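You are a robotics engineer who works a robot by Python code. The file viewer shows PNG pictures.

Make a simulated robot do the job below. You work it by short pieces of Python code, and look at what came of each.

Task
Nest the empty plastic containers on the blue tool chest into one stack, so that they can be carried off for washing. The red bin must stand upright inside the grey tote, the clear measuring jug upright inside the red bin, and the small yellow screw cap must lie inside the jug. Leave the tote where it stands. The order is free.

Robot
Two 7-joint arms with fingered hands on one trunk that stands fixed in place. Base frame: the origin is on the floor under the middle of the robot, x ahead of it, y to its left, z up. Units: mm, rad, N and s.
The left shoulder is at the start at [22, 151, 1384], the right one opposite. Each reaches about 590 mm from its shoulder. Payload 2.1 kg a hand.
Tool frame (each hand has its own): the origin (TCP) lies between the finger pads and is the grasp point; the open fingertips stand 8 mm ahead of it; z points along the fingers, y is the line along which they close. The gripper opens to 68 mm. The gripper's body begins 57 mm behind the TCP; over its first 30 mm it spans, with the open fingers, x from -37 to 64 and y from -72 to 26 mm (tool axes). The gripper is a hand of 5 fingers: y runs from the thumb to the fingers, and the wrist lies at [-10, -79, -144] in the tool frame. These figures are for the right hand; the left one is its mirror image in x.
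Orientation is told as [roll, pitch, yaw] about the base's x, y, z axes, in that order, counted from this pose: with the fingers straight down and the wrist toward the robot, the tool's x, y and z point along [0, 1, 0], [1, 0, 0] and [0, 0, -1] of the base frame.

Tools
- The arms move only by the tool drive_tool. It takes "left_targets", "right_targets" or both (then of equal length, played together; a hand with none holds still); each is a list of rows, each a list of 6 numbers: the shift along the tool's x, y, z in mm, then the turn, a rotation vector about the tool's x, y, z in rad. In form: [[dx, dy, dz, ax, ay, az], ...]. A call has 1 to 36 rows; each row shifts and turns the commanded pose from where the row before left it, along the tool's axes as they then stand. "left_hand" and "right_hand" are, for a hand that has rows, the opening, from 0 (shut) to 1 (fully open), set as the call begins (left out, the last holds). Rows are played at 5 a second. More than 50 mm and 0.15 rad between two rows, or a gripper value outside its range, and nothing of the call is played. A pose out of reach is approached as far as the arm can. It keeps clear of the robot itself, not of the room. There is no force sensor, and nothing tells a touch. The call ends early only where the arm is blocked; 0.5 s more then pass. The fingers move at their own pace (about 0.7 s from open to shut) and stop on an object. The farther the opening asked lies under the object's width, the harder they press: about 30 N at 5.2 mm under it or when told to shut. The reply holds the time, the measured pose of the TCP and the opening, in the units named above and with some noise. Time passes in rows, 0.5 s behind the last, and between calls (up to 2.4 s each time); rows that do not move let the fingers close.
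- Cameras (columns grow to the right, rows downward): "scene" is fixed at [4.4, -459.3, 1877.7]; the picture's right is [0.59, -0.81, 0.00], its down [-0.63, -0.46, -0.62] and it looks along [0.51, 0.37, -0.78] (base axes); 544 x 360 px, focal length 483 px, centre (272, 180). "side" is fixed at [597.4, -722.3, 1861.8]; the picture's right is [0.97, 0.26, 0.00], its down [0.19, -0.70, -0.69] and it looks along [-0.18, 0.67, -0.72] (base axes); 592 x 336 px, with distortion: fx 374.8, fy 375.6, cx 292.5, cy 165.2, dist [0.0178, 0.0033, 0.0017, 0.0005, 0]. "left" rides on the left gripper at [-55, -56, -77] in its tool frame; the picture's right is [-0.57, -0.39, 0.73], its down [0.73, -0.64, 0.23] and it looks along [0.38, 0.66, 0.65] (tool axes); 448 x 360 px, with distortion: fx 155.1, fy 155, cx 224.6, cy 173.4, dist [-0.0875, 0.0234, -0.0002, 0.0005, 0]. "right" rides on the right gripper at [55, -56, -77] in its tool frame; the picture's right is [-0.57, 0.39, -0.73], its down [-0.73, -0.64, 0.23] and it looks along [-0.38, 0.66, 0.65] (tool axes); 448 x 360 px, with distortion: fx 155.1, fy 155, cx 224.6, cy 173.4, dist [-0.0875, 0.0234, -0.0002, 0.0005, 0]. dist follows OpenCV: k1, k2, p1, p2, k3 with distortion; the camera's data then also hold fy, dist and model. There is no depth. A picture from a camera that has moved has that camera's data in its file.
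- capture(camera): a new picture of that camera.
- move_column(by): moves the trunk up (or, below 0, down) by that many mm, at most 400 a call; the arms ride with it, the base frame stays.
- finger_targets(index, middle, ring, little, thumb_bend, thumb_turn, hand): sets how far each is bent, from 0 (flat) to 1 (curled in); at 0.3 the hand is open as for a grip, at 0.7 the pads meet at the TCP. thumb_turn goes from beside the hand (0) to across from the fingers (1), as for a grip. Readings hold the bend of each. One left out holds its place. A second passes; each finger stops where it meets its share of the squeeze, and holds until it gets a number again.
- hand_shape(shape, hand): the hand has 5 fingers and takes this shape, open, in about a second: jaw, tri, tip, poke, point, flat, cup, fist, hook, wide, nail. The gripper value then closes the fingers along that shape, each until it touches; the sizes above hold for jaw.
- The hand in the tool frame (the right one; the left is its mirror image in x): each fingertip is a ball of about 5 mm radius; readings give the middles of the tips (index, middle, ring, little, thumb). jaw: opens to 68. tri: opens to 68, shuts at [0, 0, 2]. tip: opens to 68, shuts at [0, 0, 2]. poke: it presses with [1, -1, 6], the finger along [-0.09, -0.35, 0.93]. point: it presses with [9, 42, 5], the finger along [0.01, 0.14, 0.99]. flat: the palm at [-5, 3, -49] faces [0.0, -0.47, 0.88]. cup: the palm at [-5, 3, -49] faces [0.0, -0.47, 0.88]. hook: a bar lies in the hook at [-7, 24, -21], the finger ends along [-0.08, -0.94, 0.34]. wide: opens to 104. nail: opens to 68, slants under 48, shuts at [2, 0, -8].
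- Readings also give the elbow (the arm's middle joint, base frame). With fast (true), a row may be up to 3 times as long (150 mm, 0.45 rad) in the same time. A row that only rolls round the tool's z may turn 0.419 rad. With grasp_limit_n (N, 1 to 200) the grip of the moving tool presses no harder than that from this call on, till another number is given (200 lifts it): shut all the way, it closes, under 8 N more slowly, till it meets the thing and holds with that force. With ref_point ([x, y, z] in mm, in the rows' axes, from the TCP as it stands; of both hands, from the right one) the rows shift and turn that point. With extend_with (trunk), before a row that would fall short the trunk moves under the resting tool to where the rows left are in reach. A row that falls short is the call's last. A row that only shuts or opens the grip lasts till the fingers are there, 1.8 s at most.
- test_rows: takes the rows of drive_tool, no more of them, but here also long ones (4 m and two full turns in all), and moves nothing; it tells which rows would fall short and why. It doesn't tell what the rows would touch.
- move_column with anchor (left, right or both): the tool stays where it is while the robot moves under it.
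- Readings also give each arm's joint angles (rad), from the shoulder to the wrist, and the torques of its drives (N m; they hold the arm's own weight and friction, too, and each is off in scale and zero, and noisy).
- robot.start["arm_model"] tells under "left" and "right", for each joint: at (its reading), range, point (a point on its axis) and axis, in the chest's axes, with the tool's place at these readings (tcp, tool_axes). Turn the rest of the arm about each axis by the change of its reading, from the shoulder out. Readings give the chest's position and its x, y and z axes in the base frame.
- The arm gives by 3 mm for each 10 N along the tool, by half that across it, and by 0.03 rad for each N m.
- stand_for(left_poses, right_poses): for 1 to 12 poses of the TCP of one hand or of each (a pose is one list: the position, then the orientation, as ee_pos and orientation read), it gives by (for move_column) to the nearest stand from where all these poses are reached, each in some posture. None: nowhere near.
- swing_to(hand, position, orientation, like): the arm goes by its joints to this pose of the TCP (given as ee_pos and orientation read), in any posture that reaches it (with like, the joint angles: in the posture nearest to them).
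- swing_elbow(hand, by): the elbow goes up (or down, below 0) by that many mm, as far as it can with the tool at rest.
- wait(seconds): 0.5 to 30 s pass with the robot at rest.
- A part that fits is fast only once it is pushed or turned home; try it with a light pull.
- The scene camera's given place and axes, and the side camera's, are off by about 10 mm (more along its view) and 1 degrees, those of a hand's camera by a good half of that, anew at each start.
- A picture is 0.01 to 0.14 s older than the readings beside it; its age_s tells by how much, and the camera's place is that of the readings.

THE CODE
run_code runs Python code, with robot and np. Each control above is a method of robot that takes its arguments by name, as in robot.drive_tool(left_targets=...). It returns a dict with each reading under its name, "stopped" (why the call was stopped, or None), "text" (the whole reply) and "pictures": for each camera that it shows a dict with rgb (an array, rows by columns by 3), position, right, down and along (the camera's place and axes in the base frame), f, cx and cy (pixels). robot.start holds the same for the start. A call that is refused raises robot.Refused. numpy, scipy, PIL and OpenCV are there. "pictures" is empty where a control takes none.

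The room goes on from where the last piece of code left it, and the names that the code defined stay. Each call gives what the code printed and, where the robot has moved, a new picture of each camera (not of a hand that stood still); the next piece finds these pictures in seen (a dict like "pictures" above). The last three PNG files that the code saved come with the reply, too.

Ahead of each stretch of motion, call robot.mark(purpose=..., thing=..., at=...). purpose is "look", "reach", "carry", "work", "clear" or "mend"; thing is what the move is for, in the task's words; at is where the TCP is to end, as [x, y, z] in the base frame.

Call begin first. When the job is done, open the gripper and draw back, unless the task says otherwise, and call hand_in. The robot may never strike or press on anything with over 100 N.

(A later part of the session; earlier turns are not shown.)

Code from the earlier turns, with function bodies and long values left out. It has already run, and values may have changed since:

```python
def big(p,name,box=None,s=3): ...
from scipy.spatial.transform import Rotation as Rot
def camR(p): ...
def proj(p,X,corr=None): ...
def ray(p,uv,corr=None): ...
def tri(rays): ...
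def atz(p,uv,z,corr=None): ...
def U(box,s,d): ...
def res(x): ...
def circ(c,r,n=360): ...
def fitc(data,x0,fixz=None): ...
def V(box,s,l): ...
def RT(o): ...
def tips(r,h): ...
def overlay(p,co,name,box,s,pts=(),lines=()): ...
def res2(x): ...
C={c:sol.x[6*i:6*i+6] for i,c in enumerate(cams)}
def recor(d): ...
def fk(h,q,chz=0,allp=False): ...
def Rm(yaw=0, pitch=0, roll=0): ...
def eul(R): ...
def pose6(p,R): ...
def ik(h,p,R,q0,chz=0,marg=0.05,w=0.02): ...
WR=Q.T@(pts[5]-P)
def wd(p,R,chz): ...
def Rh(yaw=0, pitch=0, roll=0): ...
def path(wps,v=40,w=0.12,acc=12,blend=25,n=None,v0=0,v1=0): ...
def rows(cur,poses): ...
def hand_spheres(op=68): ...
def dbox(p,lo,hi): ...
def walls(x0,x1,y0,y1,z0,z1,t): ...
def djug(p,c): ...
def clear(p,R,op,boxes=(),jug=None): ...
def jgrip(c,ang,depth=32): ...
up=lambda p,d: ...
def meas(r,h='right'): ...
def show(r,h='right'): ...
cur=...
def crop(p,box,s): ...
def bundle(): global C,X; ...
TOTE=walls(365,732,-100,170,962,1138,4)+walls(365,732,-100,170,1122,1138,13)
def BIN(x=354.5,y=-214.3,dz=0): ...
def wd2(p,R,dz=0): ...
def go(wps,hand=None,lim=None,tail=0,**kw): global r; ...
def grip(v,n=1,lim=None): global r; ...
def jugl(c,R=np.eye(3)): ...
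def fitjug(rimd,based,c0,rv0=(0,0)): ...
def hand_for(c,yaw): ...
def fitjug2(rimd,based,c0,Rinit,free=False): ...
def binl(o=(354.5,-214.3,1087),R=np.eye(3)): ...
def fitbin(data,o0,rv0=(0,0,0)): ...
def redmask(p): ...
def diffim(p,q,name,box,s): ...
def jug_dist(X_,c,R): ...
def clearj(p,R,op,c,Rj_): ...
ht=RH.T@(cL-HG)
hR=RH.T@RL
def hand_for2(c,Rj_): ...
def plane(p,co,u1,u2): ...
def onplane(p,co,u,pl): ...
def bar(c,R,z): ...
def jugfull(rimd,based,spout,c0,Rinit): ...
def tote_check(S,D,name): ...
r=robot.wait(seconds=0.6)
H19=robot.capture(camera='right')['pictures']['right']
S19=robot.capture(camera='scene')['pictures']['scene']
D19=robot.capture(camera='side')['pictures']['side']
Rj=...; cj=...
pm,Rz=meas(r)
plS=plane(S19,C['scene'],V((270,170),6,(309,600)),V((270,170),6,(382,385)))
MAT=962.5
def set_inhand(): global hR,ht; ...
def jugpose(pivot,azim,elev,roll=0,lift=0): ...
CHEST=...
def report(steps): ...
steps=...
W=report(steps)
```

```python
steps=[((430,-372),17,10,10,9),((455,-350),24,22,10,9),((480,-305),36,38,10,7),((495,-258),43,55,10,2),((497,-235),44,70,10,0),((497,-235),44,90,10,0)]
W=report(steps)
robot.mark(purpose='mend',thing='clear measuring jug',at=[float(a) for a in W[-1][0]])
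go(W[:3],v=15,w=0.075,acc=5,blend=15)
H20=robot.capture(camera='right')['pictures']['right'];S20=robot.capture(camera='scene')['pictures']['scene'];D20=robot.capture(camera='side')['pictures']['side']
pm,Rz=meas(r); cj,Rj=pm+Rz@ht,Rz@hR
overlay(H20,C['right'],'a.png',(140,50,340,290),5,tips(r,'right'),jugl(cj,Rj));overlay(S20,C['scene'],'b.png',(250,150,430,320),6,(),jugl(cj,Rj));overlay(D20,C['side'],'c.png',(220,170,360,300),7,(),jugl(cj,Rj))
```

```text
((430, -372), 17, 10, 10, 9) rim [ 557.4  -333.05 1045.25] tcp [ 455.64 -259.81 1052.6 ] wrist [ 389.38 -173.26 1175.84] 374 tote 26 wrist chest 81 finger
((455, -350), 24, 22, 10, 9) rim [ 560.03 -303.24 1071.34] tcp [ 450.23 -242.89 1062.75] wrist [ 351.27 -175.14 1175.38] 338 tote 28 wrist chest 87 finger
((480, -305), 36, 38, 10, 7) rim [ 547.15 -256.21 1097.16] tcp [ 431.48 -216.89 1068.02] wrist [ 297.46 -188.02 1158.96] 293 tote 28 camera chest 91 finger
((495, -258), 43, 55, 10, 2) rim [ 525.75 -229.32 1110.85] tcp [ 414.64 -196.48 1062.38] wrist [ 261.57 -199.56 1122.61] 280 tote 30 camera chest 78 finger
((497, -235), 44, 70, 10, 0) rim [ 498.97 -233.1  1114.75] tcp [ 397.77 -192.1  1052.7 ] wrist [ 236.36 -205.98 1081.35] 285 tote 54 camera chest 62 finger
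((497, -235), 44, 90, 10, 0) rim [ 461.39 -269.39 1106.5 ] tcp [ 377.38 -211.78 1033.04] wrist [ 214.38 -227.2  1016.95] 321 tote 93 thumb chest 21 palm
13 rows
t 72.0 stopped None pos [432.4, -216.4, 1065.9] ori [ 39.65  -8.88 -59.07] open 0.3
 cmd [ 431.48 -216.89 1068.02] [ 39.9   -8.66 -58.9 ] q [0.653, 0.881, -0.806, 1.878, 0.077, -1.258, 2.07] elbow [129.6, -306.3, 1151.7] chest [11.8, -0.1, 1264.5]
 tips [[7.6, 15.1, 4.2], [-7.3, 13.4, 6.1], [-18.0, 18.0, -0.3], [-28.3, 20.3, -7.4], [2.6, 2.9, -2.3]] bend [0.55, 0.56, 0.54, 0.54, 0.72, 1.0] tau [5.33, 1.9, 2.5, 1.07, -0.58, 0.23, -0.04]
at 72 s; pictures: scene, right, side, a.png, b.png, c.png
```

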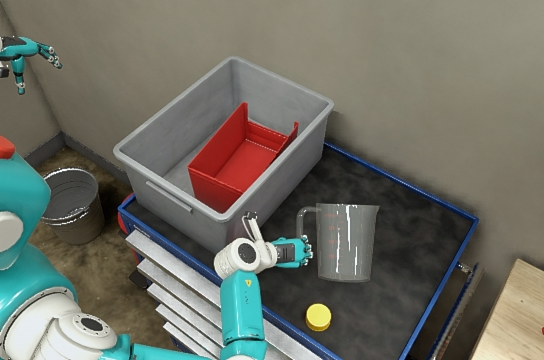

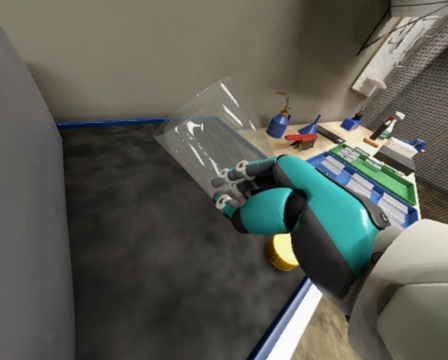

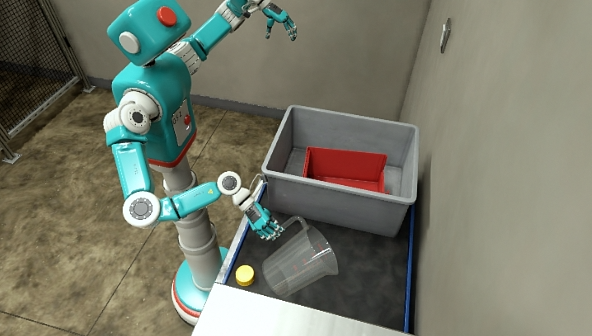

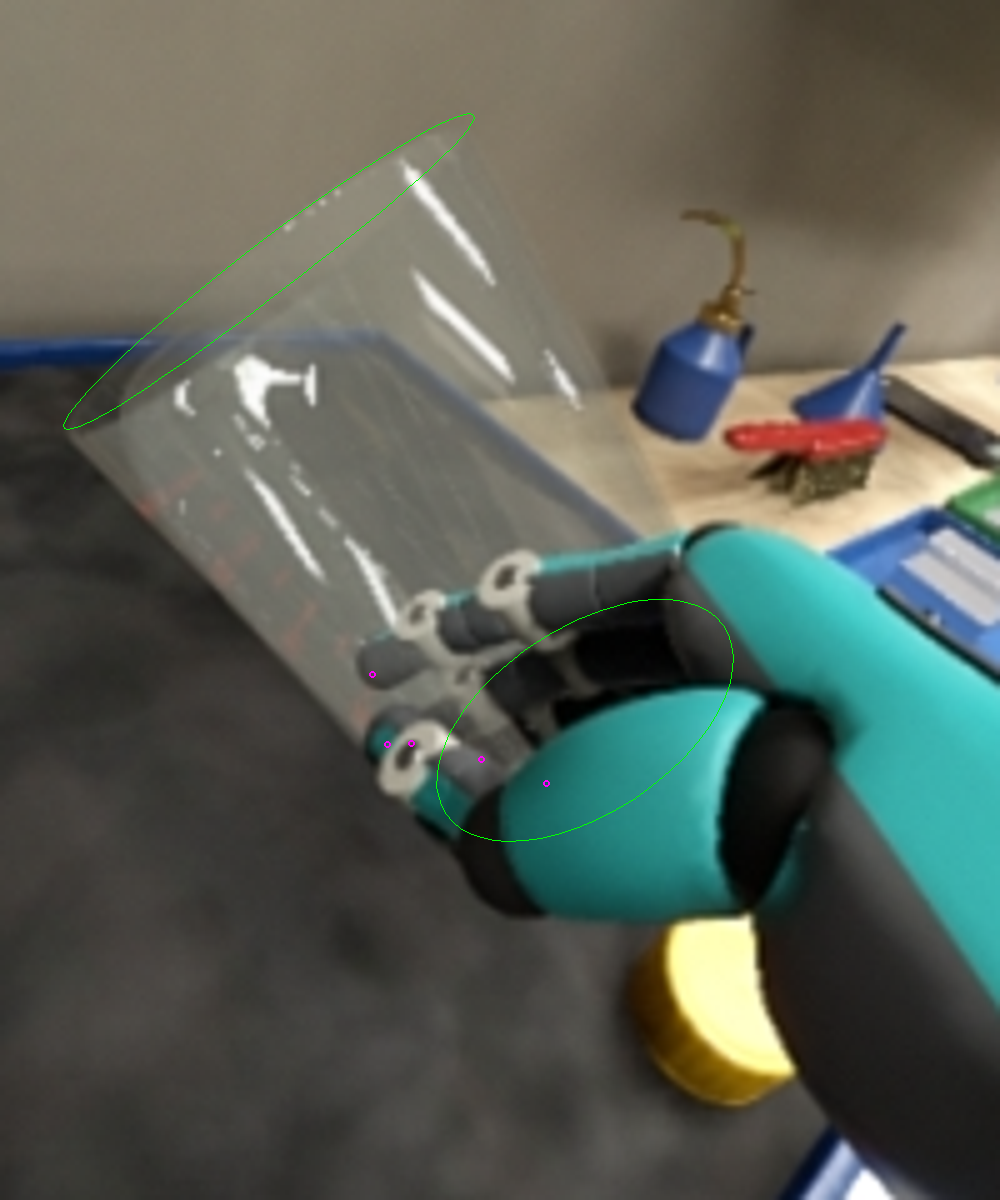

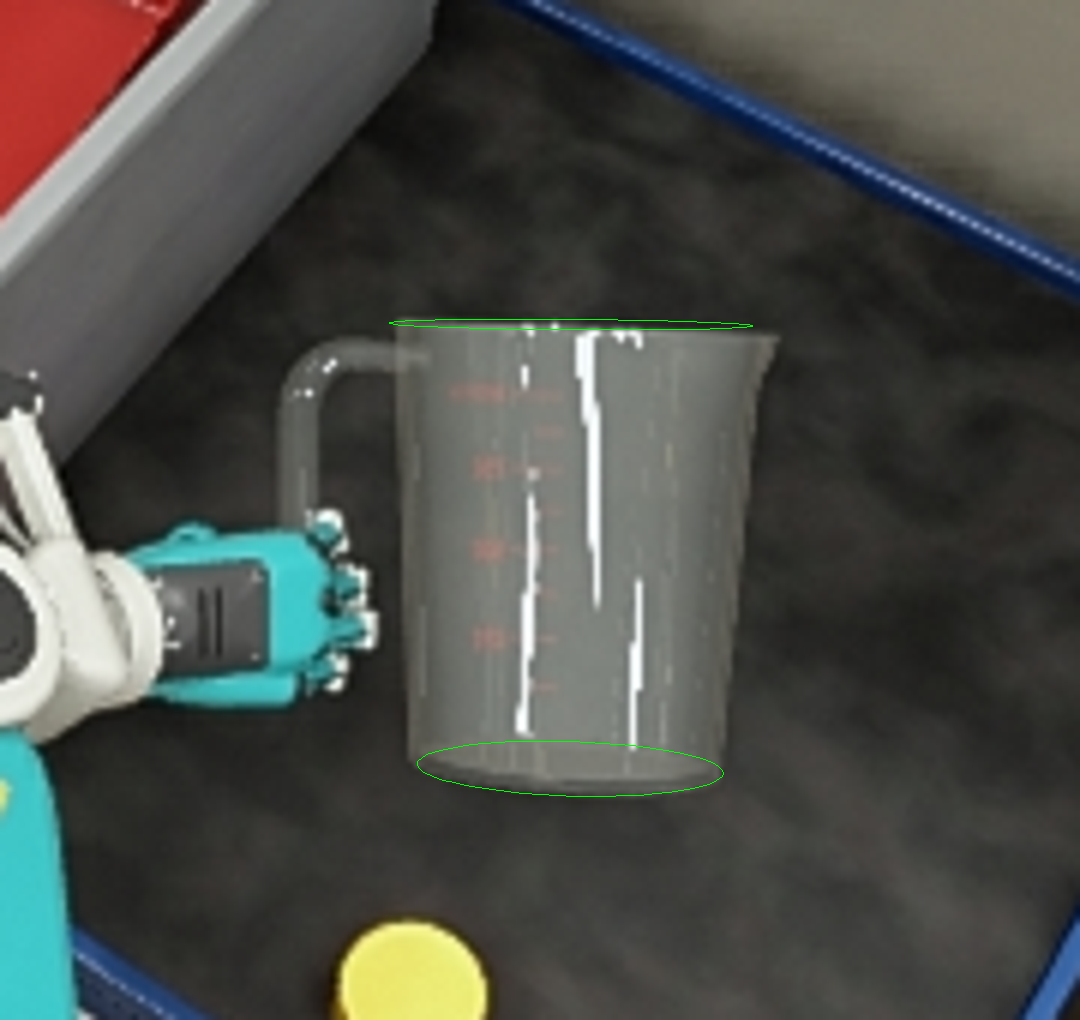

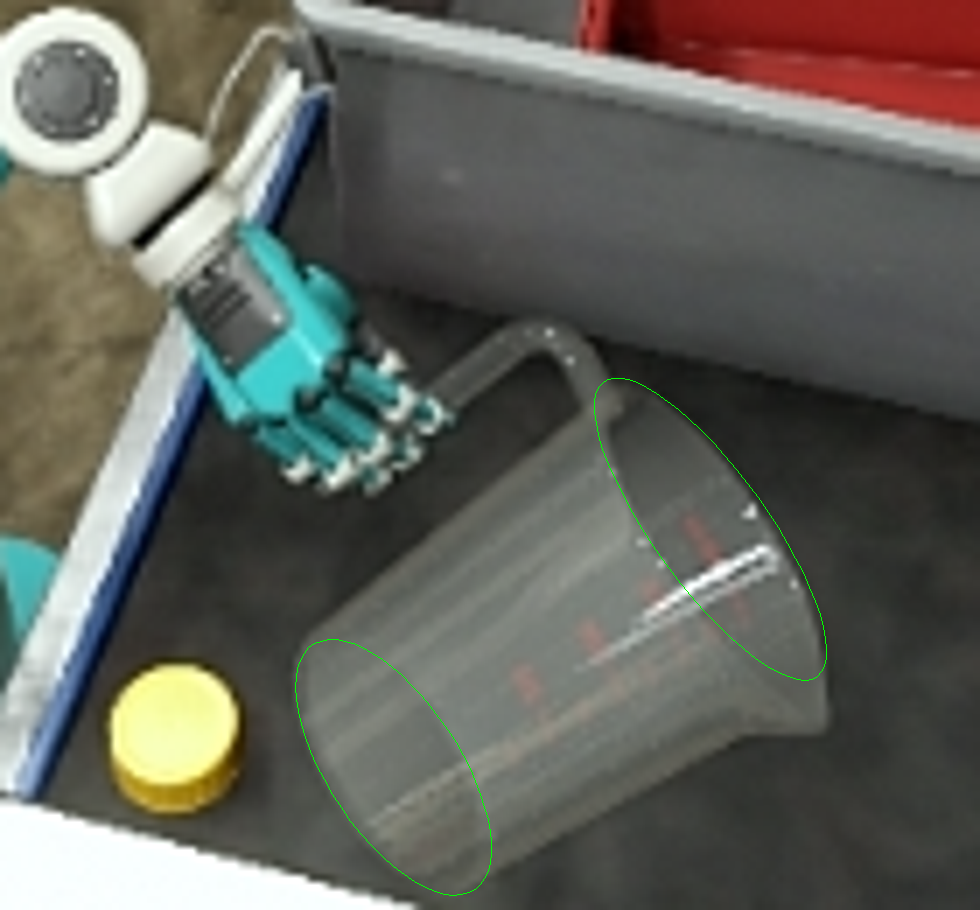

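```python
steps=[((495,-258),43,55,10,5),((497,-235),44,70,10,4),((497,-233),44,80,10,3),((497,-233),44,90,10,1)]
W=report(steps)
go(W,v=15,w=0.075,acc=5,blend=12)
H21=robot.capture(camera='right')['pictures']['right'];S21=robot.capture(camera='scene')['pictures']['scene'];D21=robot.capture(camera='side')['pictures']['side']
pm,Rz=meas(r); cj,Rj=pm+Rz@ht,Rz@hR
overlay(H21,C['right'],'a.png',(140,50,340,290),5,tips(r,'right'),jugl(cj,Rj));overlay(S21,C['scene'],'b.png',(230,150,410,320),6,(),jugl(cj,Rj));overlay(D21,C['side'],'c.png',(210,170,350,300),7,(),jugl(cj,Rj))
```

```text
((495, -258), 43, 55, 10, 5) rim [ 525.75 -229.32 1113.85] tcp [ 414.64 -196.48 1065.38] wrist [ 261.57 -199.56 1125.61] 278 tote 30 camera chest 81 finger
((497, -235), 44, 70, 10, 4) rim [ 498.97 -233.1  1118.75] tcp [ 397.77 -192.1  1056.7 ] wrist [ 236.36 -205.98 1085.35] 282 tote 54 camera chest 66 finger
((497, -233), 44, 80, 10, 3) rim [ 479.92 -249.49 1115.91] tcp [ 386.96 -200.54 1047.11] wrist [ 223.34 -216.55 1053.49] 297 tote 80 camera chest 47 finger
((497, -233), 44, 90, 10, 1) rim [ 461.39 -267.39 1107.5 ] tcp [ 377.38 -209.78 1034.04] wrist [ 214.38 -225.2  1017.95] 320 tote 91 thumb chest 22 palm
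16 rows
t 75.6 stopped None pos [376.0, -208.8, 1033.9] ori [ 91.5   -1.55 -55.92] open 0.3
 cmd [ 377.38 -209.78 1034.04] [ 91.65  -1.5  -55.83] q [-0.141, 0.115, 0.218, 1.703, -1.07, 0.157, 2.786] elbow [14.8, -184.3, 1045.4] chest [10.6, 2.1, 1264.2]
 tips [[9.5, 14.9, 3.8], [-8.2, 13.4, 6.2], [-18.0, 18.0, -0.3], [-27.2, 18.9, -7.8], [2.6, 2.9, -2.3]] bend [0.55, 0.56, 0.54, 0.54, 0.72, 1.0] tau [2.28, 0.73, 0.06, 2.17, 0.07, 0.12, -0.03]
at 76 s; pictures: scene, right, side, a.png, b.png, c.png
```

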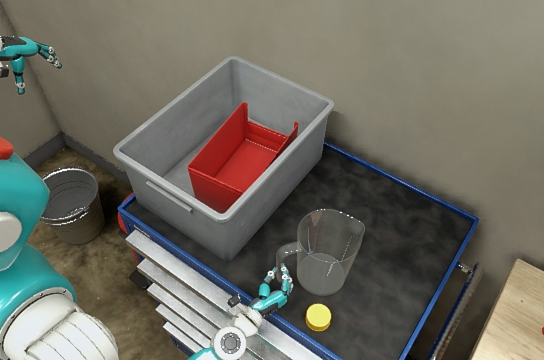

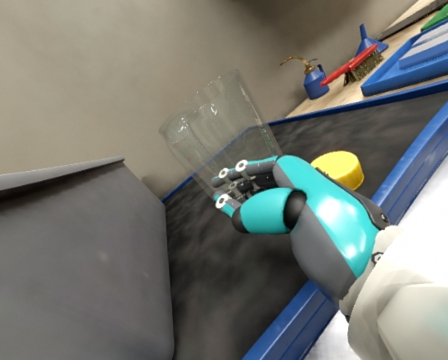

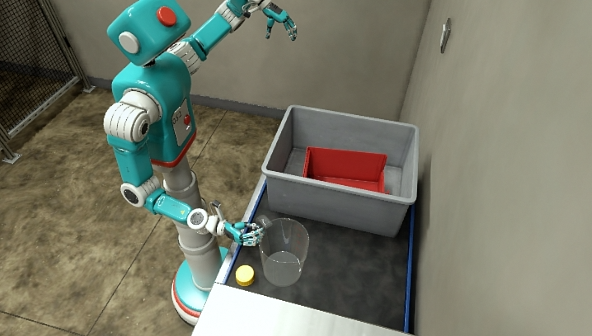

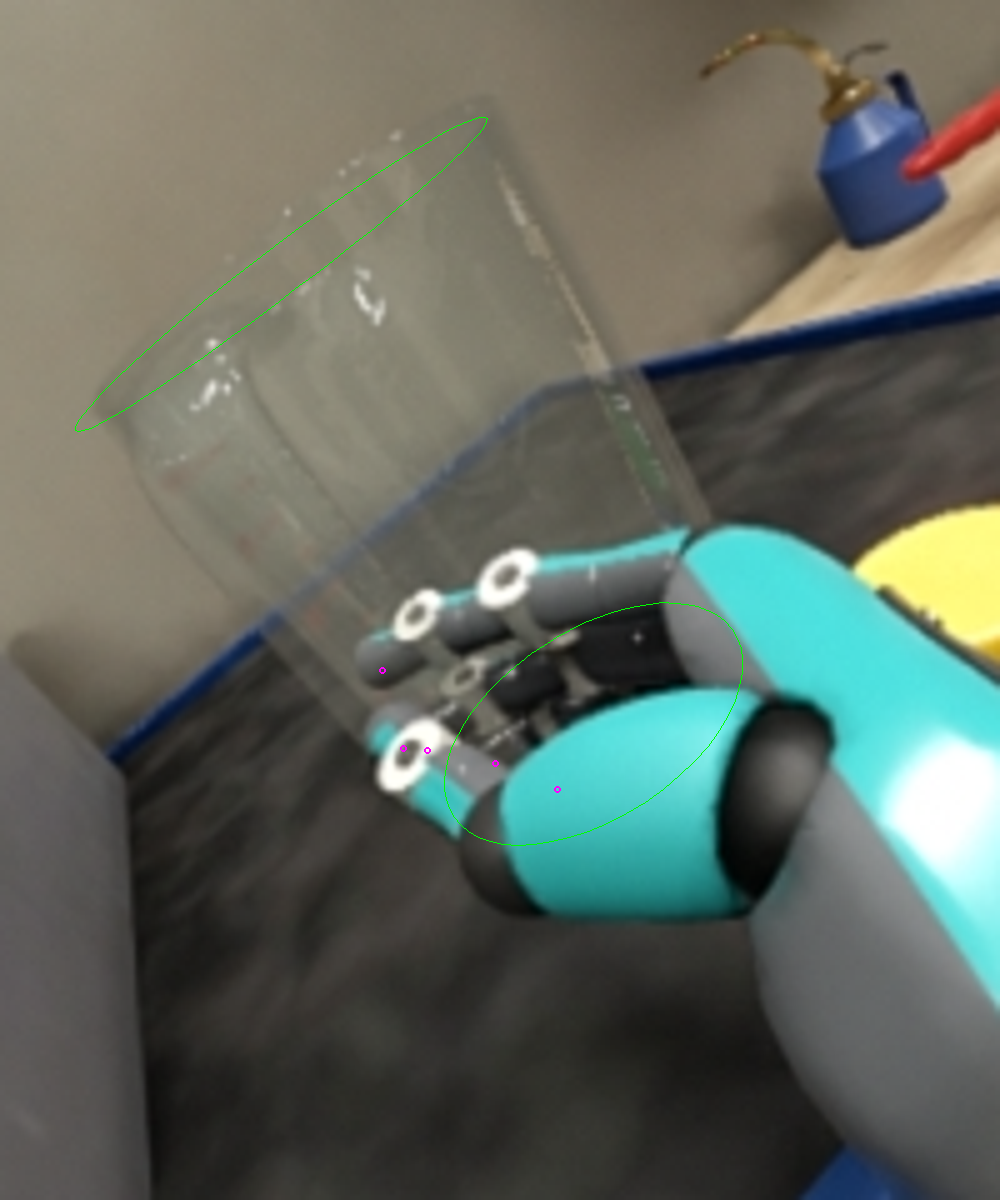

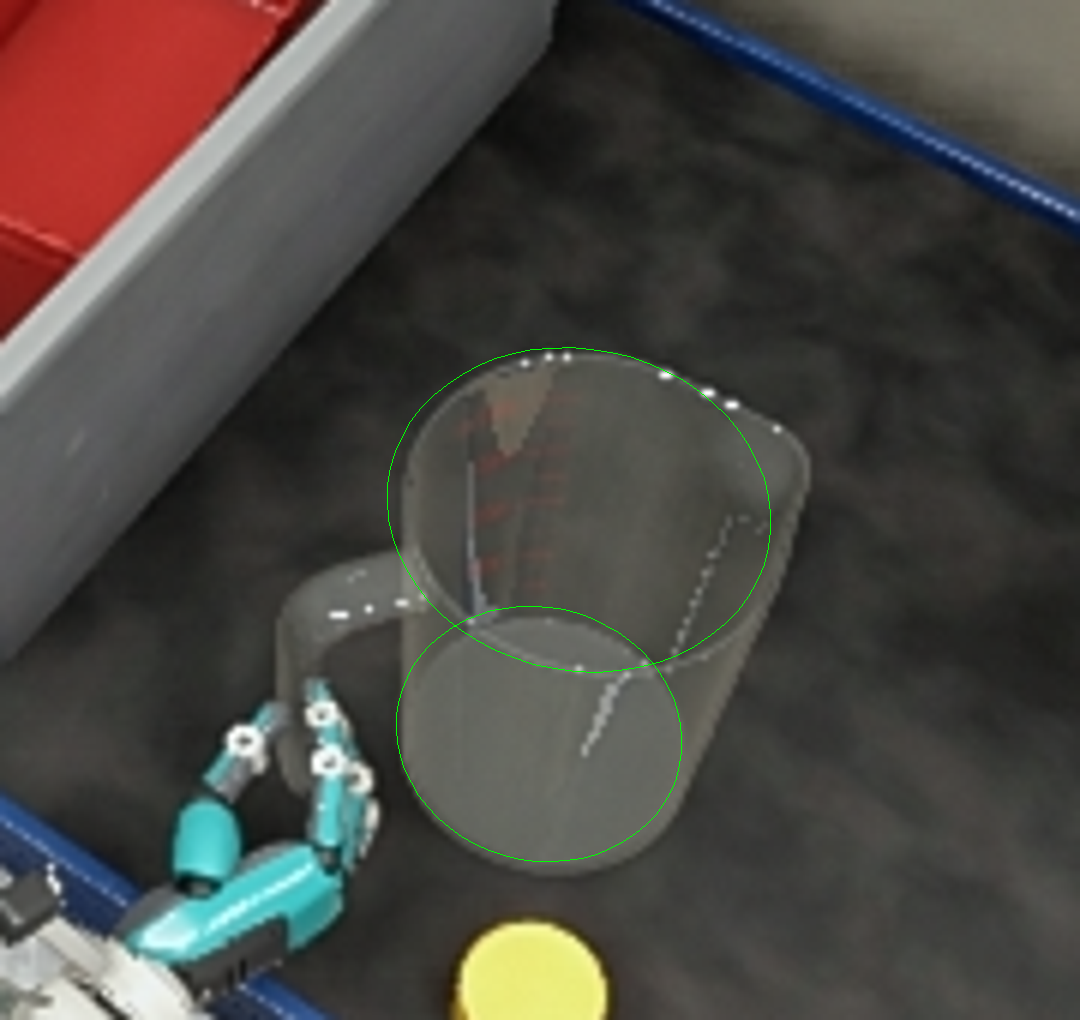

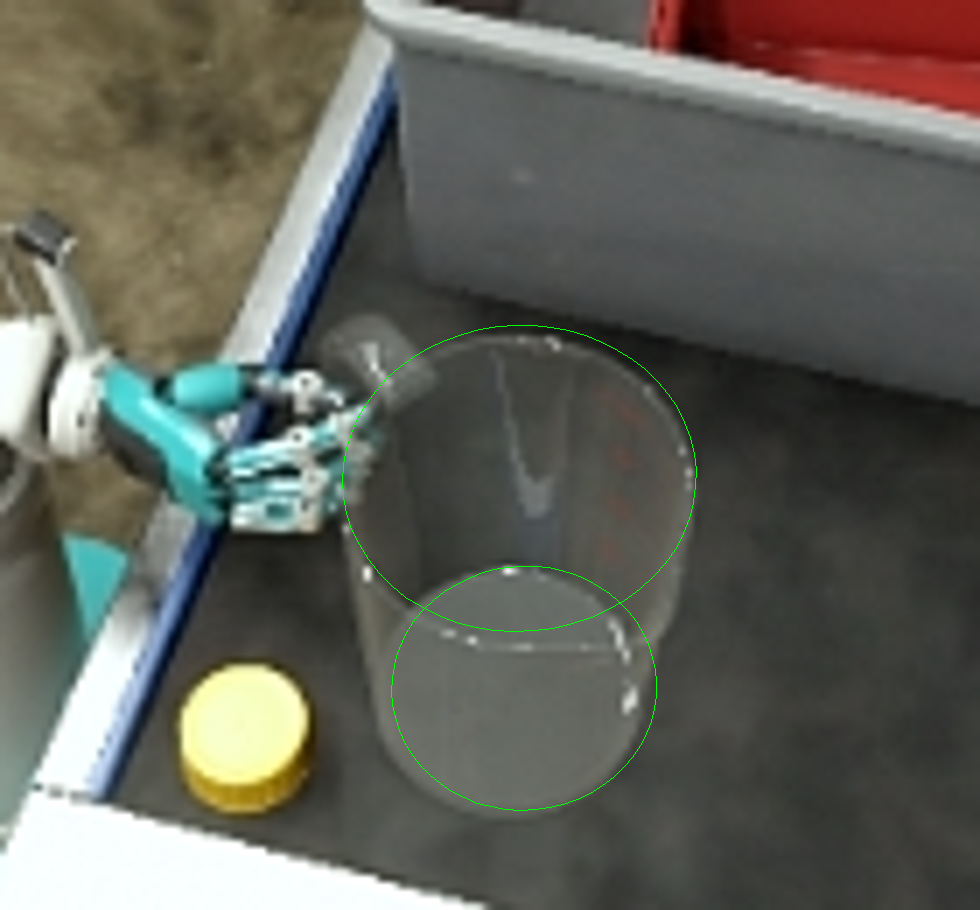

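```python
robot.mark(purpose='clear',thing='clear measuring jug',at=[335,-240,1045])
r=robot.finger_targets(index=0.44,middle=0.44,ring=0.46,little=0.46,thumb_bend=0.55,hand='right'); show(r)
H22=robot.capture(camera='right')['pictures']['right'];S22=robot.capture(camera='scene')['pictures']['scene'];D22=robot.capture(camera='side')['pictures']['side']
big(H22,'a.png',(140,50,340,290),5);big(S22,'b.png',(230,150,410,320),6);big(D22,'c.png',(210,170,350,300),7)
```

```text
t 77.4 stopped None pos [377.2, -209.7, 1034.9] ori [ 91.5   -1.55 -55.92] open 30.0
 cmd [ 377.38 -209.78 1034.04] [ 91.65  -1.5  -55.83] q [-0.14, 0.12, 0.218, 1.7, -1.066, 0.161, 2.787] elbow [14.8, -183.6, 1046.0] chest [10.5, 2.2, 1264.2]
 tips [[4.3, 25.8, 1.9], [-7.2, 26.7, 2.6], [-17.9, 25.0, -0.2], [-28.4, 27.2, -8.3], [-1.9, -17.9, 2.8]] bend [0.45, 0.44, 0.46, 0.45, 0.54, 1.0] tau [2.11, 1.12, 0.41, 1.98, 0.06, 0.15, -0.02]
at 77 s; pictures: scene, right, side, a.png, b.png, c.png
```

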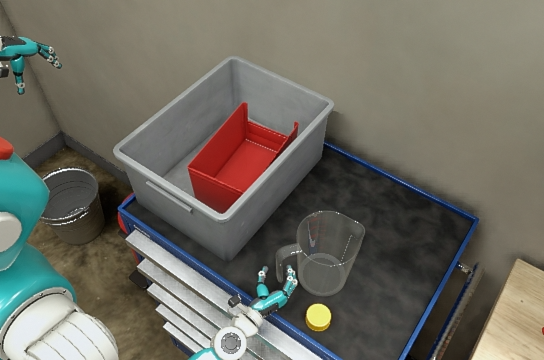

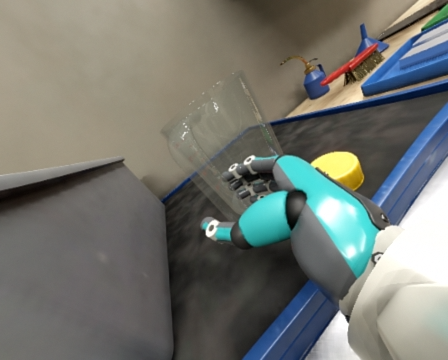

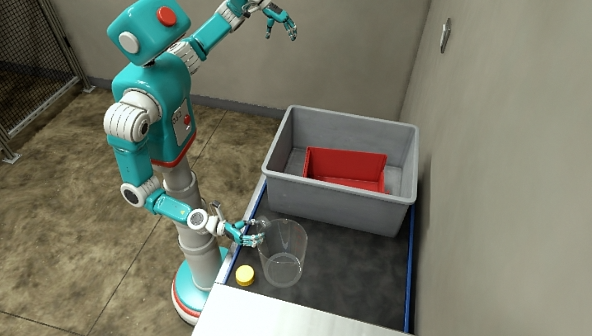

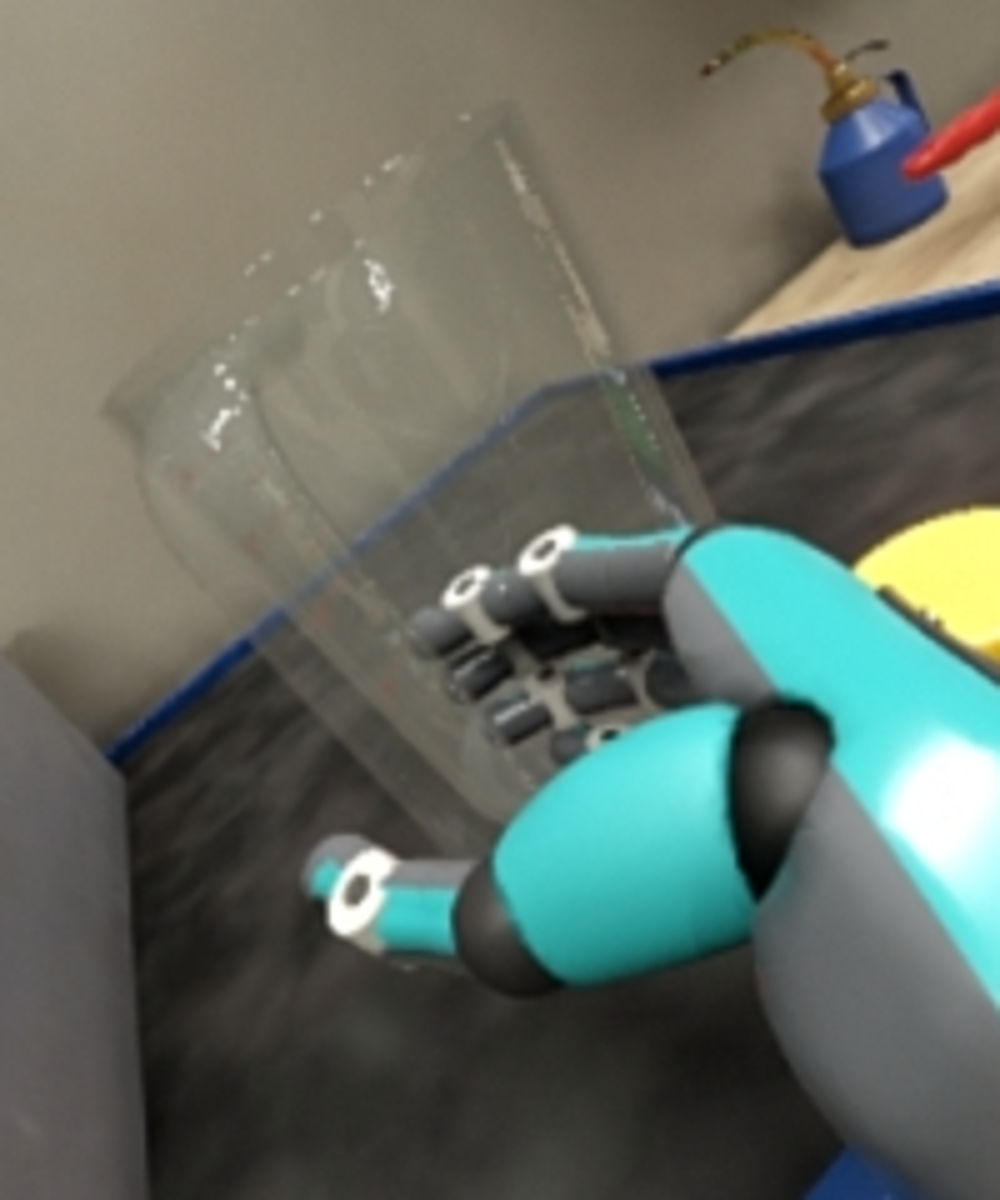

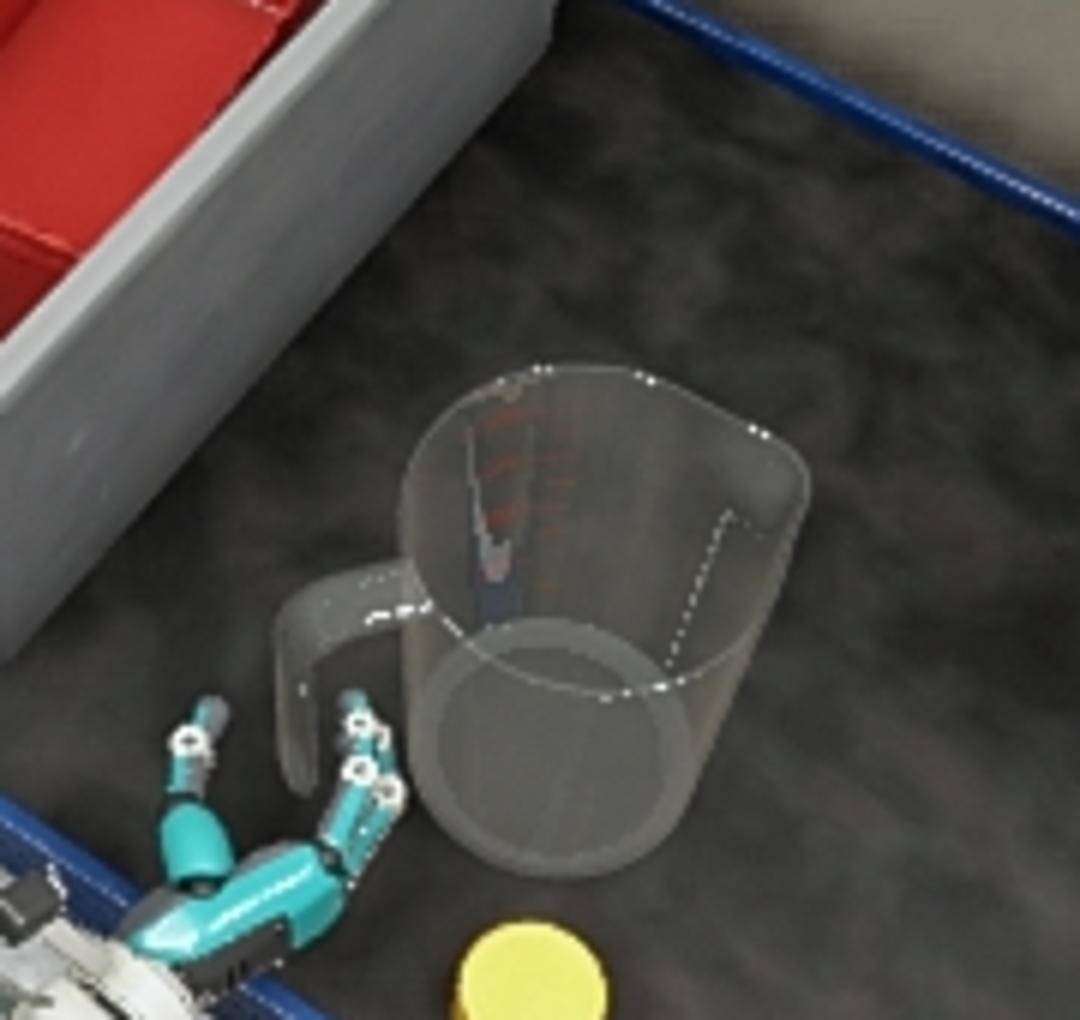

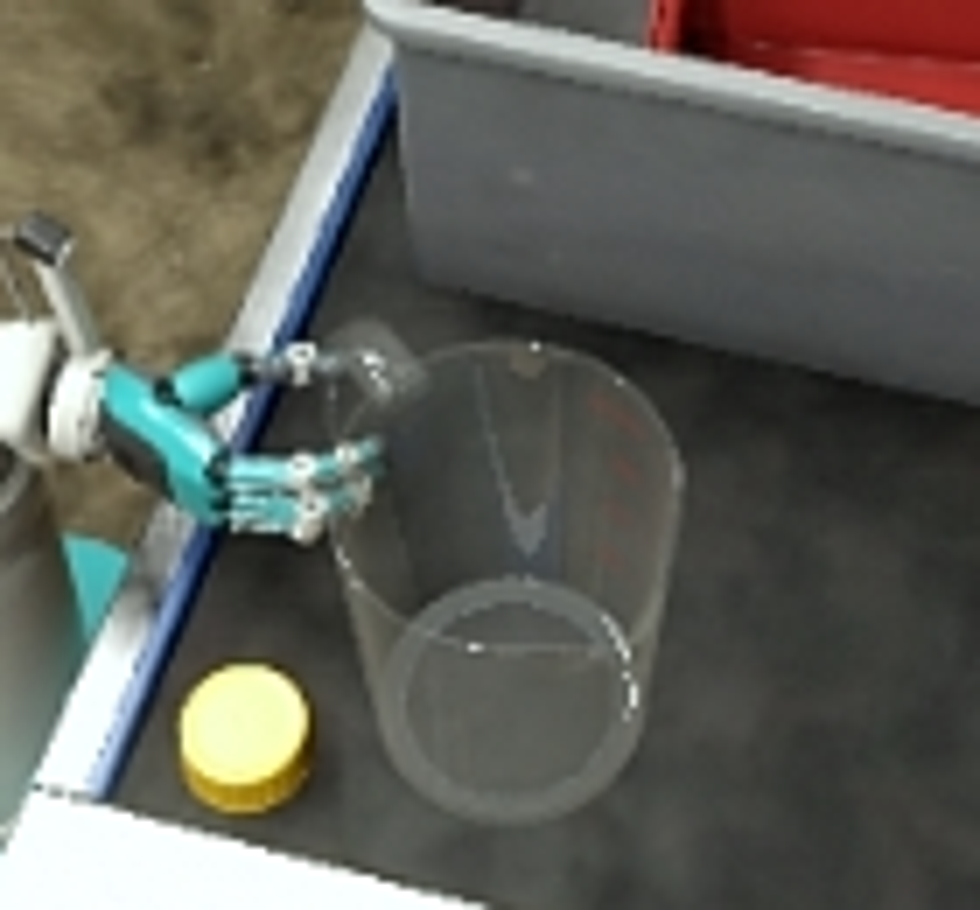

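```python
cj,Rj=jugfull([(S22,C['scene'],V((230,150),6,[(399,520),(440,415),(540,368),(440,620),(520,678),(605,697),(680,682)])),(D22,C['side'],V((210,170),7,[(535,345),(620,381),(681,470),(345,560),(400,617),(450,350)])),(H22,C['right'],V((140,50),5,[(102,410),(250,272),(317,215),(500,102),(295,290)]))],
[(S22,C['scene'],V((230,150),6,[(408,740),(450,835),(555,879),(650,845),(693,755),(550,618),(640,650)])),(D22,C['side'],V((210,170),7,[(380,700),(420,790),(515,823),(610,790),(647,700),(515,577)]))],(S22,C['scene'],V((230,150),6,(806,468))),[458,-272,1107],np.eye(3))
JU=np.array([cj[0],cj[1],cj[2]]); 
hq=tri([ray(S22,V((230,150),6,(298,625)),C['scene']),ray(D22,V((210,170),7,(352,335)),C['side'])]); HAZ=np.degrees(np.arctan2(*(hq-JU)[1::-1])); print('handle',hq,HAZ)
def handle_d(X_,c,az):
    u=np.array([np.cos(np.radians(az)),np.sin(np.radians(az)),0]); q=X_-c; q=np.array([q@u,q@np.cross([0,0,1],u),q[2]])
    return min(dbox(q,(88,-10,-120),(103,10,-4)),dbox(q,(55,-10,-20),(103,10,-4)))
def clearU(p,R,op,c,az,tri_=False):
    out={}
    for cc,rr,nm in hand_spheres(op):
        if tri_ and nm=='finger' and cc[0]<-13 and cc[2]>-25: continue
        X_=np.array(p)+R@cc; out[nm]=min(out.get(nm,1e9),round(min(djug(X_,c),handle_d(X_,c,az))-rr))
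    return out
CAPC=np.array([370,-320,972.5])
for yaw in(-10,-20,-30,-40):
    for pit in(0,10): print(yaw,pit,clearU(CAPC,Rh(yaw,pit),62,JU,HAZ),round(wd2(CAPC,Rh(yaw,pit))))
for yaw in (-30,-15):
  for pit in(-8,-16):
    for roll in(0,8):
      for dep in(65,78):
        R=Rh(yaw,pit,roll); p=JU+[0,0,-dep]+3*R[:,0]*[1,1,0]; print('in',yaw,pit,roll,dep,clearU(p,R,54,JU,HAZ,True),round(wd2(p,R)))
```

```text
rim centre [ 457.19 -272.88 1105.73] axis [-0. -0.  1.] base [ 457.7  -272.79  961.73] rms 0.33141572791585117
spout r 71.52865339544236 handle dir [-0.79  0.61 -0.  ] lowest base [ 409.03 -281.81  961.56] lowest rim [ 398.98 -283.67 1105.52]
TCP in jug [102.1   -1.01 -70.59]
jug axes in tool
 [[ 0.03  0.01  1.  ]
 [-0.95  0.31  0.03]
 [-0.31 -0.95  0.02]]
handle [ 383.27 -215.45 1087.77] 142.15238298093092
-10 0 {'finger': 15, 'thumb': 43, 'palm': 23, 'wriststack': 56, 'wrist': 69, 'camera': 41, 'stalk': 51} 346
-10 10 {'finger': 16, 'thumb': 52, 'palm': 32, 'wriststack': 71, 'wrist': 91, 'camera': 52, 'stalk': 63} 334
-20 0 {'finger': 18, 'thumb': 41, 'palm': 23, 'wriststack': 53, 'wrist': 64, 'camera': 27, 'stalk': 37} 341
-20 10 {'finger': 20, 'thumb': 49, 'palm': 31, 'wriststack': 67, 'wrist': 81, 'camera': 36, 'stalk': 46} 328
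-30 0 {'finger': 21, 'thumb': 38, 'palm': 24, 'wriststack': 49, 'wrist': 58, 'camera': 12, 'stalk': 22} 339
-30 10 {'finger': 24, 'thumb': 45, 'palm': 30, 'wriststack': 62, 'wrist': 66, 'camera': 19, 'stalk': 30} 325
-40 0 {'finger': 24, 'thumb': 35, 'palm': 25, 'wriststack': 44, 'wrist': 45, 'camera': 0, 'stalk': 10} 339
-40 10 {'finger': 26, 'thumb': 41, 'palm': 29, 'wriststack': 56, 'wrist': 51, 'camera': 2, 'stalk': 13} 327
in -30 -8 0 65 {'finger': 11, 'thumb': 18, 'palm': 19, 'wriststack': 18, 'wrist': 43, 'camera': 13, 'stalk': 28} 396
in -30 -8 0 78 {'finger': 10, 'thumb': 17, 'palm': 16, 'wriststack': 8, 'wrist': 30, 'camera': 4, 'stalk': 18} 399
in -30 -8 8 65 {'finger': 8, 'thumb': 18, 'palm': 11, 'wriststack': 13, 'wrist': 41, 'camera': 15, 'stalk': 31} 392
in -30 -8 8 78 {'finger': 7, 'thumb': 17, 'palm': 7, 'wriststack': 3, 'wrist': 28, 'camera': 3, 'stalk': 18} 395
in -30 -16 0 65 {'finger': 8, 'thumb': 19, 'palm': 12, 'wriststack': 30, 'wrist': 53, 'camera': 15, 'stalk': 30} 416
in -30 -16 0 78 {'finger': 7, 'thumb': 18, 'palm': 11, 'wriststack': 21, 'wrist': 40, 'camera': 3, 'stalk': 18} 418
in -30 -16 8 65 {'finger': 5, 'thumb': 19, 'palm': 6, 'wriststack': 22, 'wrist': 48, 'camera': 20, 'stalk': 36} 412
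in -30 -16 8 78 {'finger': 5, 'thumb': 18, 'palm': 6, 'wriststack': 13, 'wrist': 36, 'camera': 7, 'stalk': 23} 414
in -15 -8 0 65 {'finger': 11, 'thumb': 18, 'palm': 19, 'wriststack': 18, 'wrist': 43, 'camera': 13, 'stalk': 28} 396
in -15 -8 0 78 {'finger': 10, 'thumb': 17, 'palm': 16, 'wriststack': 8, 'wrist': 30, 'camera': 4, 'stalk': 18} 399
in -15 -8 8 65 {'finger': 8, 'thumb': 18, 'palm': 11, 'wriststack': 13, 'wrist': 41, 'camera': 15, 'stalk': 31} 398
in -15 -8 8 78 {'finger': 7, 'thumb': 17, 'palm': 7, 'wriststack': 3, 'wrist': 28, 'camera': 3, 'stalk': 18} 401
in -15 -16 0 65 {'finger': 8, 'thumb': 19, 'palm': 12, 'wriststack': 30, 'wrist': 53, 'camera': 15, 'stalk': 30} 417
in -15 -16 0 78 {'finger': 7, 'thumb': 18, 'palm': 11, 'wriststack': 21, 'wrist': 40, 'camera': 3, 'stalk': 18} 419
in -15 -16 8 65 {'finger': 5, 'thumb': 19, 'palm': 6, 'wriststack': 22, 'wrist': 48, 'camera': 20, 'stalk': 36} 418
in -15 -16 8 78 {'finger': 5, 'thumb': 18, 'palm': 6, 'wriststack': 13, 'wrist': 36, 'camera': 7, 'stalk': 23} 420
at 77 s; pictures: none, as the robot has not moved
```

```python
JU=np.array([457.3,-272.8,1106.]); HAZ=142.2
p0,Q0=cur['right']; RC=Rh(-18,3,0)
w1=[(p0+Q0@[0,2,-42],Q0)]
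w2=[(np.array([322,-268,1040.]),Rot.from_rotvec(0.4*Rot.from_matrix(RC@Q0.T).as_rotvec()).as_matrix()@Q0),(CAPC+[-12,0,62],RC),(CAPC+[0,0,38],RC)]
ps1=path([cur['right']]+w1,v=20,acc=10,v1=14); ps2=path(w1+w2,v=32,w=0.145,acc=12,v0=14,blend=25)
print([min(clearU(p,R,36,JU,HAZ).values()) for p,R in ps1],[min(clearU(p,R,64,JU,HAZ).values()) for p,R in ps2],[min(clear(p,R,64,CHEST+TOTE).values()) for p,R in ps2])
print(robot.test_rows(right_targets=rows(cur['right'],ps1+ps2))['text'])
```

```text
[1, 3, 15, 29] [34, 37, 40, 43, 45, 42, 37, 33, 30, 27, 25, 23, 18, 16] [25, 27, 31, 37, 43, 45, 46, 47, 47, 48, 47, 44, 29, 21]
every row is in reach
right fingertips at the last pose, as now bent (base frame): [[396.0, -324.0, 1010.0], [394.0, -335.0, 1009.0], [388.0, -345.0, 1012.0], [387.0, -355.0, 1020.0], [353.0, -317.0, 1007.0]]
at 77 s; pictures: scene, side
```

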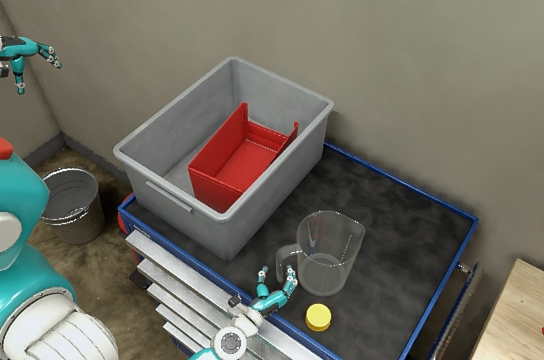

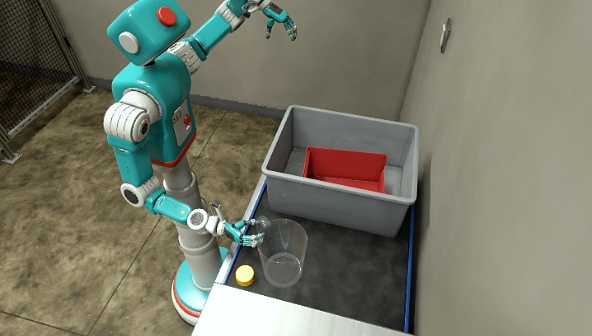

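```python
robot.mark(purpose='clear',thing='clear measuring jug',at=[float(v) for v in w1[-1][0]])
r=go(w1,v=20,acc=10); show(r)
if not r['stopped']:
    robot.mark(purpose='reach',thing='yellow screw cap',at=[370,-320,973])
    r=go(w2,hand=0.92,v=32,w=0.145,acc=12,blend=25); show(r)
    print(r['right_shape'],r['right_fingertips'])
```

```text
5 rows
t 78.8 stopped None pos [345.3, -234.4, 1031.7] ori [ 91.5   -1.55 -55.92] open 30.2
 cmd [ 343.79 -235.04 1032.88] [ 91.65  -1.5  -55.83] q [-0.283, 0.208, 0.264, 1.763, -0.726, 0.194, 2.562] elbow [-14.7, -199.5, 1053.4] chest [10.2, 2.0, 1264.2]
 tips [[3.9, 27.5, 2.2], [-7.2, 26.7, 2.6], [-17.9, 25.0, -0.2], [-28.4, 27.2, -8.3], [-1.9, -17.9, 2.8]] bend [0.44, 0.44, 0.46, 0.45, 0.54, 1.0] tau [0.67, 1.87, 0.4, 1.91, 0.02, 0.1, 0.01]
t 78.8 stopped None pos [345.3, -234.4, 1031.7] ori [ 91.5   -1.55 -55.92] open 30.2
 cmd [ 343.79 -235.04 1032.88] [ 91.65  -1.5  -55.83] q [-0.283, 0.208, 0.264, 1.763, -0.726, 0.194, 2.562] elbow [-14.7, -199.5, 1053.4] chest [10.2, 2.0, 1264.2]
 tips [[3.9, 27.5, 2.2], [-7.2, 26.7, 2.6], [-17.9, 25.0, -0.2], [-28.4, 27.2, -8.3], [-1.9, -17.9, 2.8]] bend [0.44, 0.44, 0.46, 0.45, 0.54, 1.0] tau [0.67, 1.87, 0.4, 1.91, 0.02, 0.1, 0.01]
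15 rows
t 82.6 stopped None pos [372.0, -321.5, 1010.0] ori [  0.    -2.98 -18.05] open 63.7
 cmd [ 370.  -320.  1010.5] [ -0.  -3. -18.] q [-1.068, 2.15, 0.276, 1.67, 0.508, -0.436, 1.88] elbow [150.0, -329.8, 1304.3] chest [10.4, 0.5, 1267.9]
 tips [[5.9, 35.9, 3.1], [-5.0, 36.1, 4.1], [-16.5, -4.9, -36.4], [-23.3, -5.7, -41.3], [-0.1, -37.4, 2.2]] bend [0.33, 0.34, 0.95, 0.96, 0.34, 0.98] tau [4.58, 1.7, 1.44, -0.5, -0.1, -0.08, 0.01]
t 82.6 stopped None pos [372.0, -321.5, 1010.0] ori [  0.    -2.98 -18.05] open 63.7
 cmd [ 370.  -320.  1010.5] [ -0.  -3. -18.] q [-1.068, 2.15, 0.276, 1.67, 0.508, -0.436, 1.88] elbow [150.0, -329.8, 1304.3] chest [10.4, 0.5, 1267.9]
 tips [[5.9, 35.9, 3.1], [-5.0, 36.1, 4.1], [-16.5, -4.9, -36.4], [-23.3, -5.7, -41.3], [-0.1, -37.4, 2.2]] bend [0.33, 0.34, 0.95, 0.96, 0.34, 0.98] tau [4.58, 1.7, 1.44, -0.5, -0.1, -0.08, 0.01]
tri [[5.9, 35.9, 3.1], [-5.0, 36.1, 4.1], [-16.5, -4.9, -36.4], [-23.3, -5.7, -41.3], [-0.1, -37.4, 2.2]]
at 83 s; pictures: scene, right, side
```

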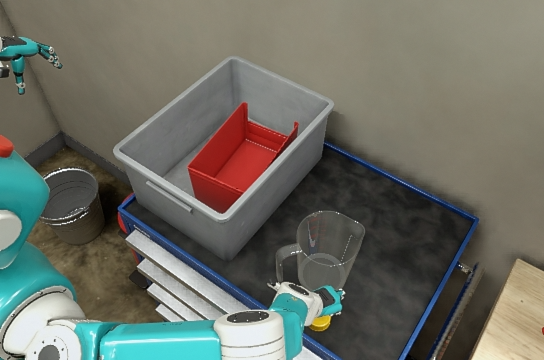

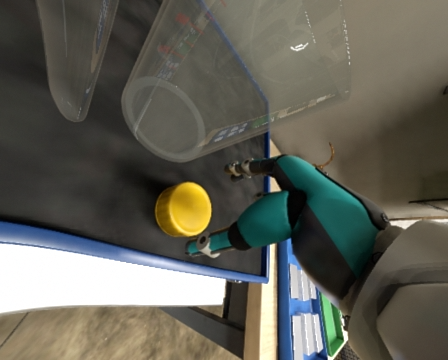

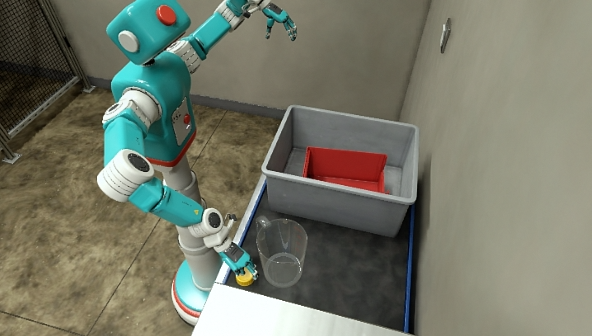

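```python
import inspect
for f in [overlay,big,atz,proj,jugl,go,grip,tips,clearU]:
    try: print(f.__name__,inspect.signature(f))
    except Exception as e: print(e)
S=dict(seen)
th=np.linspace(0,2*np.pi,40)
def circ(c,rad): return np.array([[c[0]+rad*np.cos(t),c[1]+rad*np.sin(t),c[2]] for t in th])
overlay(S['right'],C['right'],'a.png',(120,120,280,280),5,pts=tips(r,'right'),lines=[circ((370,-320,983),23),circ((370,-320,962),23)])
print(tips(r,'right'))
```

```text
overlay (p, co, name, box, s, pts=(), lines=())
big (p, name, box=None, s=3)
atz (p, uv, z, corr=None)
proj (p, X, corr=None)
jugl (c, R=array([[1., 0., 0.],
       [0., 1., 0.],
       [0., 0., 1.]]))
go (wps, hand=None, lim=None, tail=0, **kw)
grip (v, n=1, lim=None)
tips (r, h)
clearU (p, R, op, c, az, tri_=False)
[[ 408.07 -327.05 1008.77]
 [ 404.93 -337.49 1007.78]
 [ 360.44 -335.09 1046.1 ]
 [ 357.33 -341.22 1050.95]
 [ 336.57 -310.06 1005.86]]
at 83 s; pictures: a.png
```

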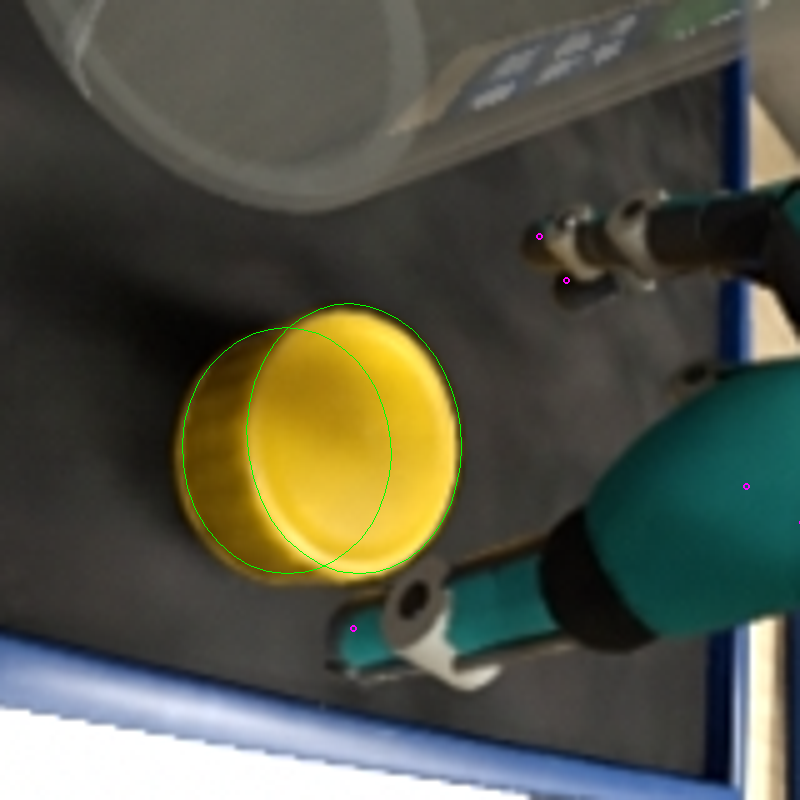

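```python
r=go([(np.array([369.3,-320.,974.]),RC)],v=16,acc=8); show(r)
r=grip(0.0,n=1,lim=8); show(r)
print(r['right_opening'],r['right_fingertips'])
```

```text
NOT RUN right hand would fall short: row 4 (row 4: joint 1 at its end (1 is at the shoulder); short by 6.0 mm and 0.0 rad; another posture of the arm reaches the last pose; with extend_with the robot looks for a place from which the rows are in reach)
Traceback (most recent call last):
  File "code66", line 1, in <module>
    r=go([(np.array([369.3,-320.,974.]),RC)],v=16,acc=8); show(r)
                                                          ~~~~^^^
  File "code11", line 4, in show
    print('t',r['time'],'stopped',r['stopped'],'pos',r[h+'_ee_pos'],'ori',np.degrees(r[h+'_orientation']),'open',r[h+'_opening'])
              ~^^^^^^^^
TypeError: 'NoneType' object is not subscriptable
at 83 s; pictures: scene, side
```

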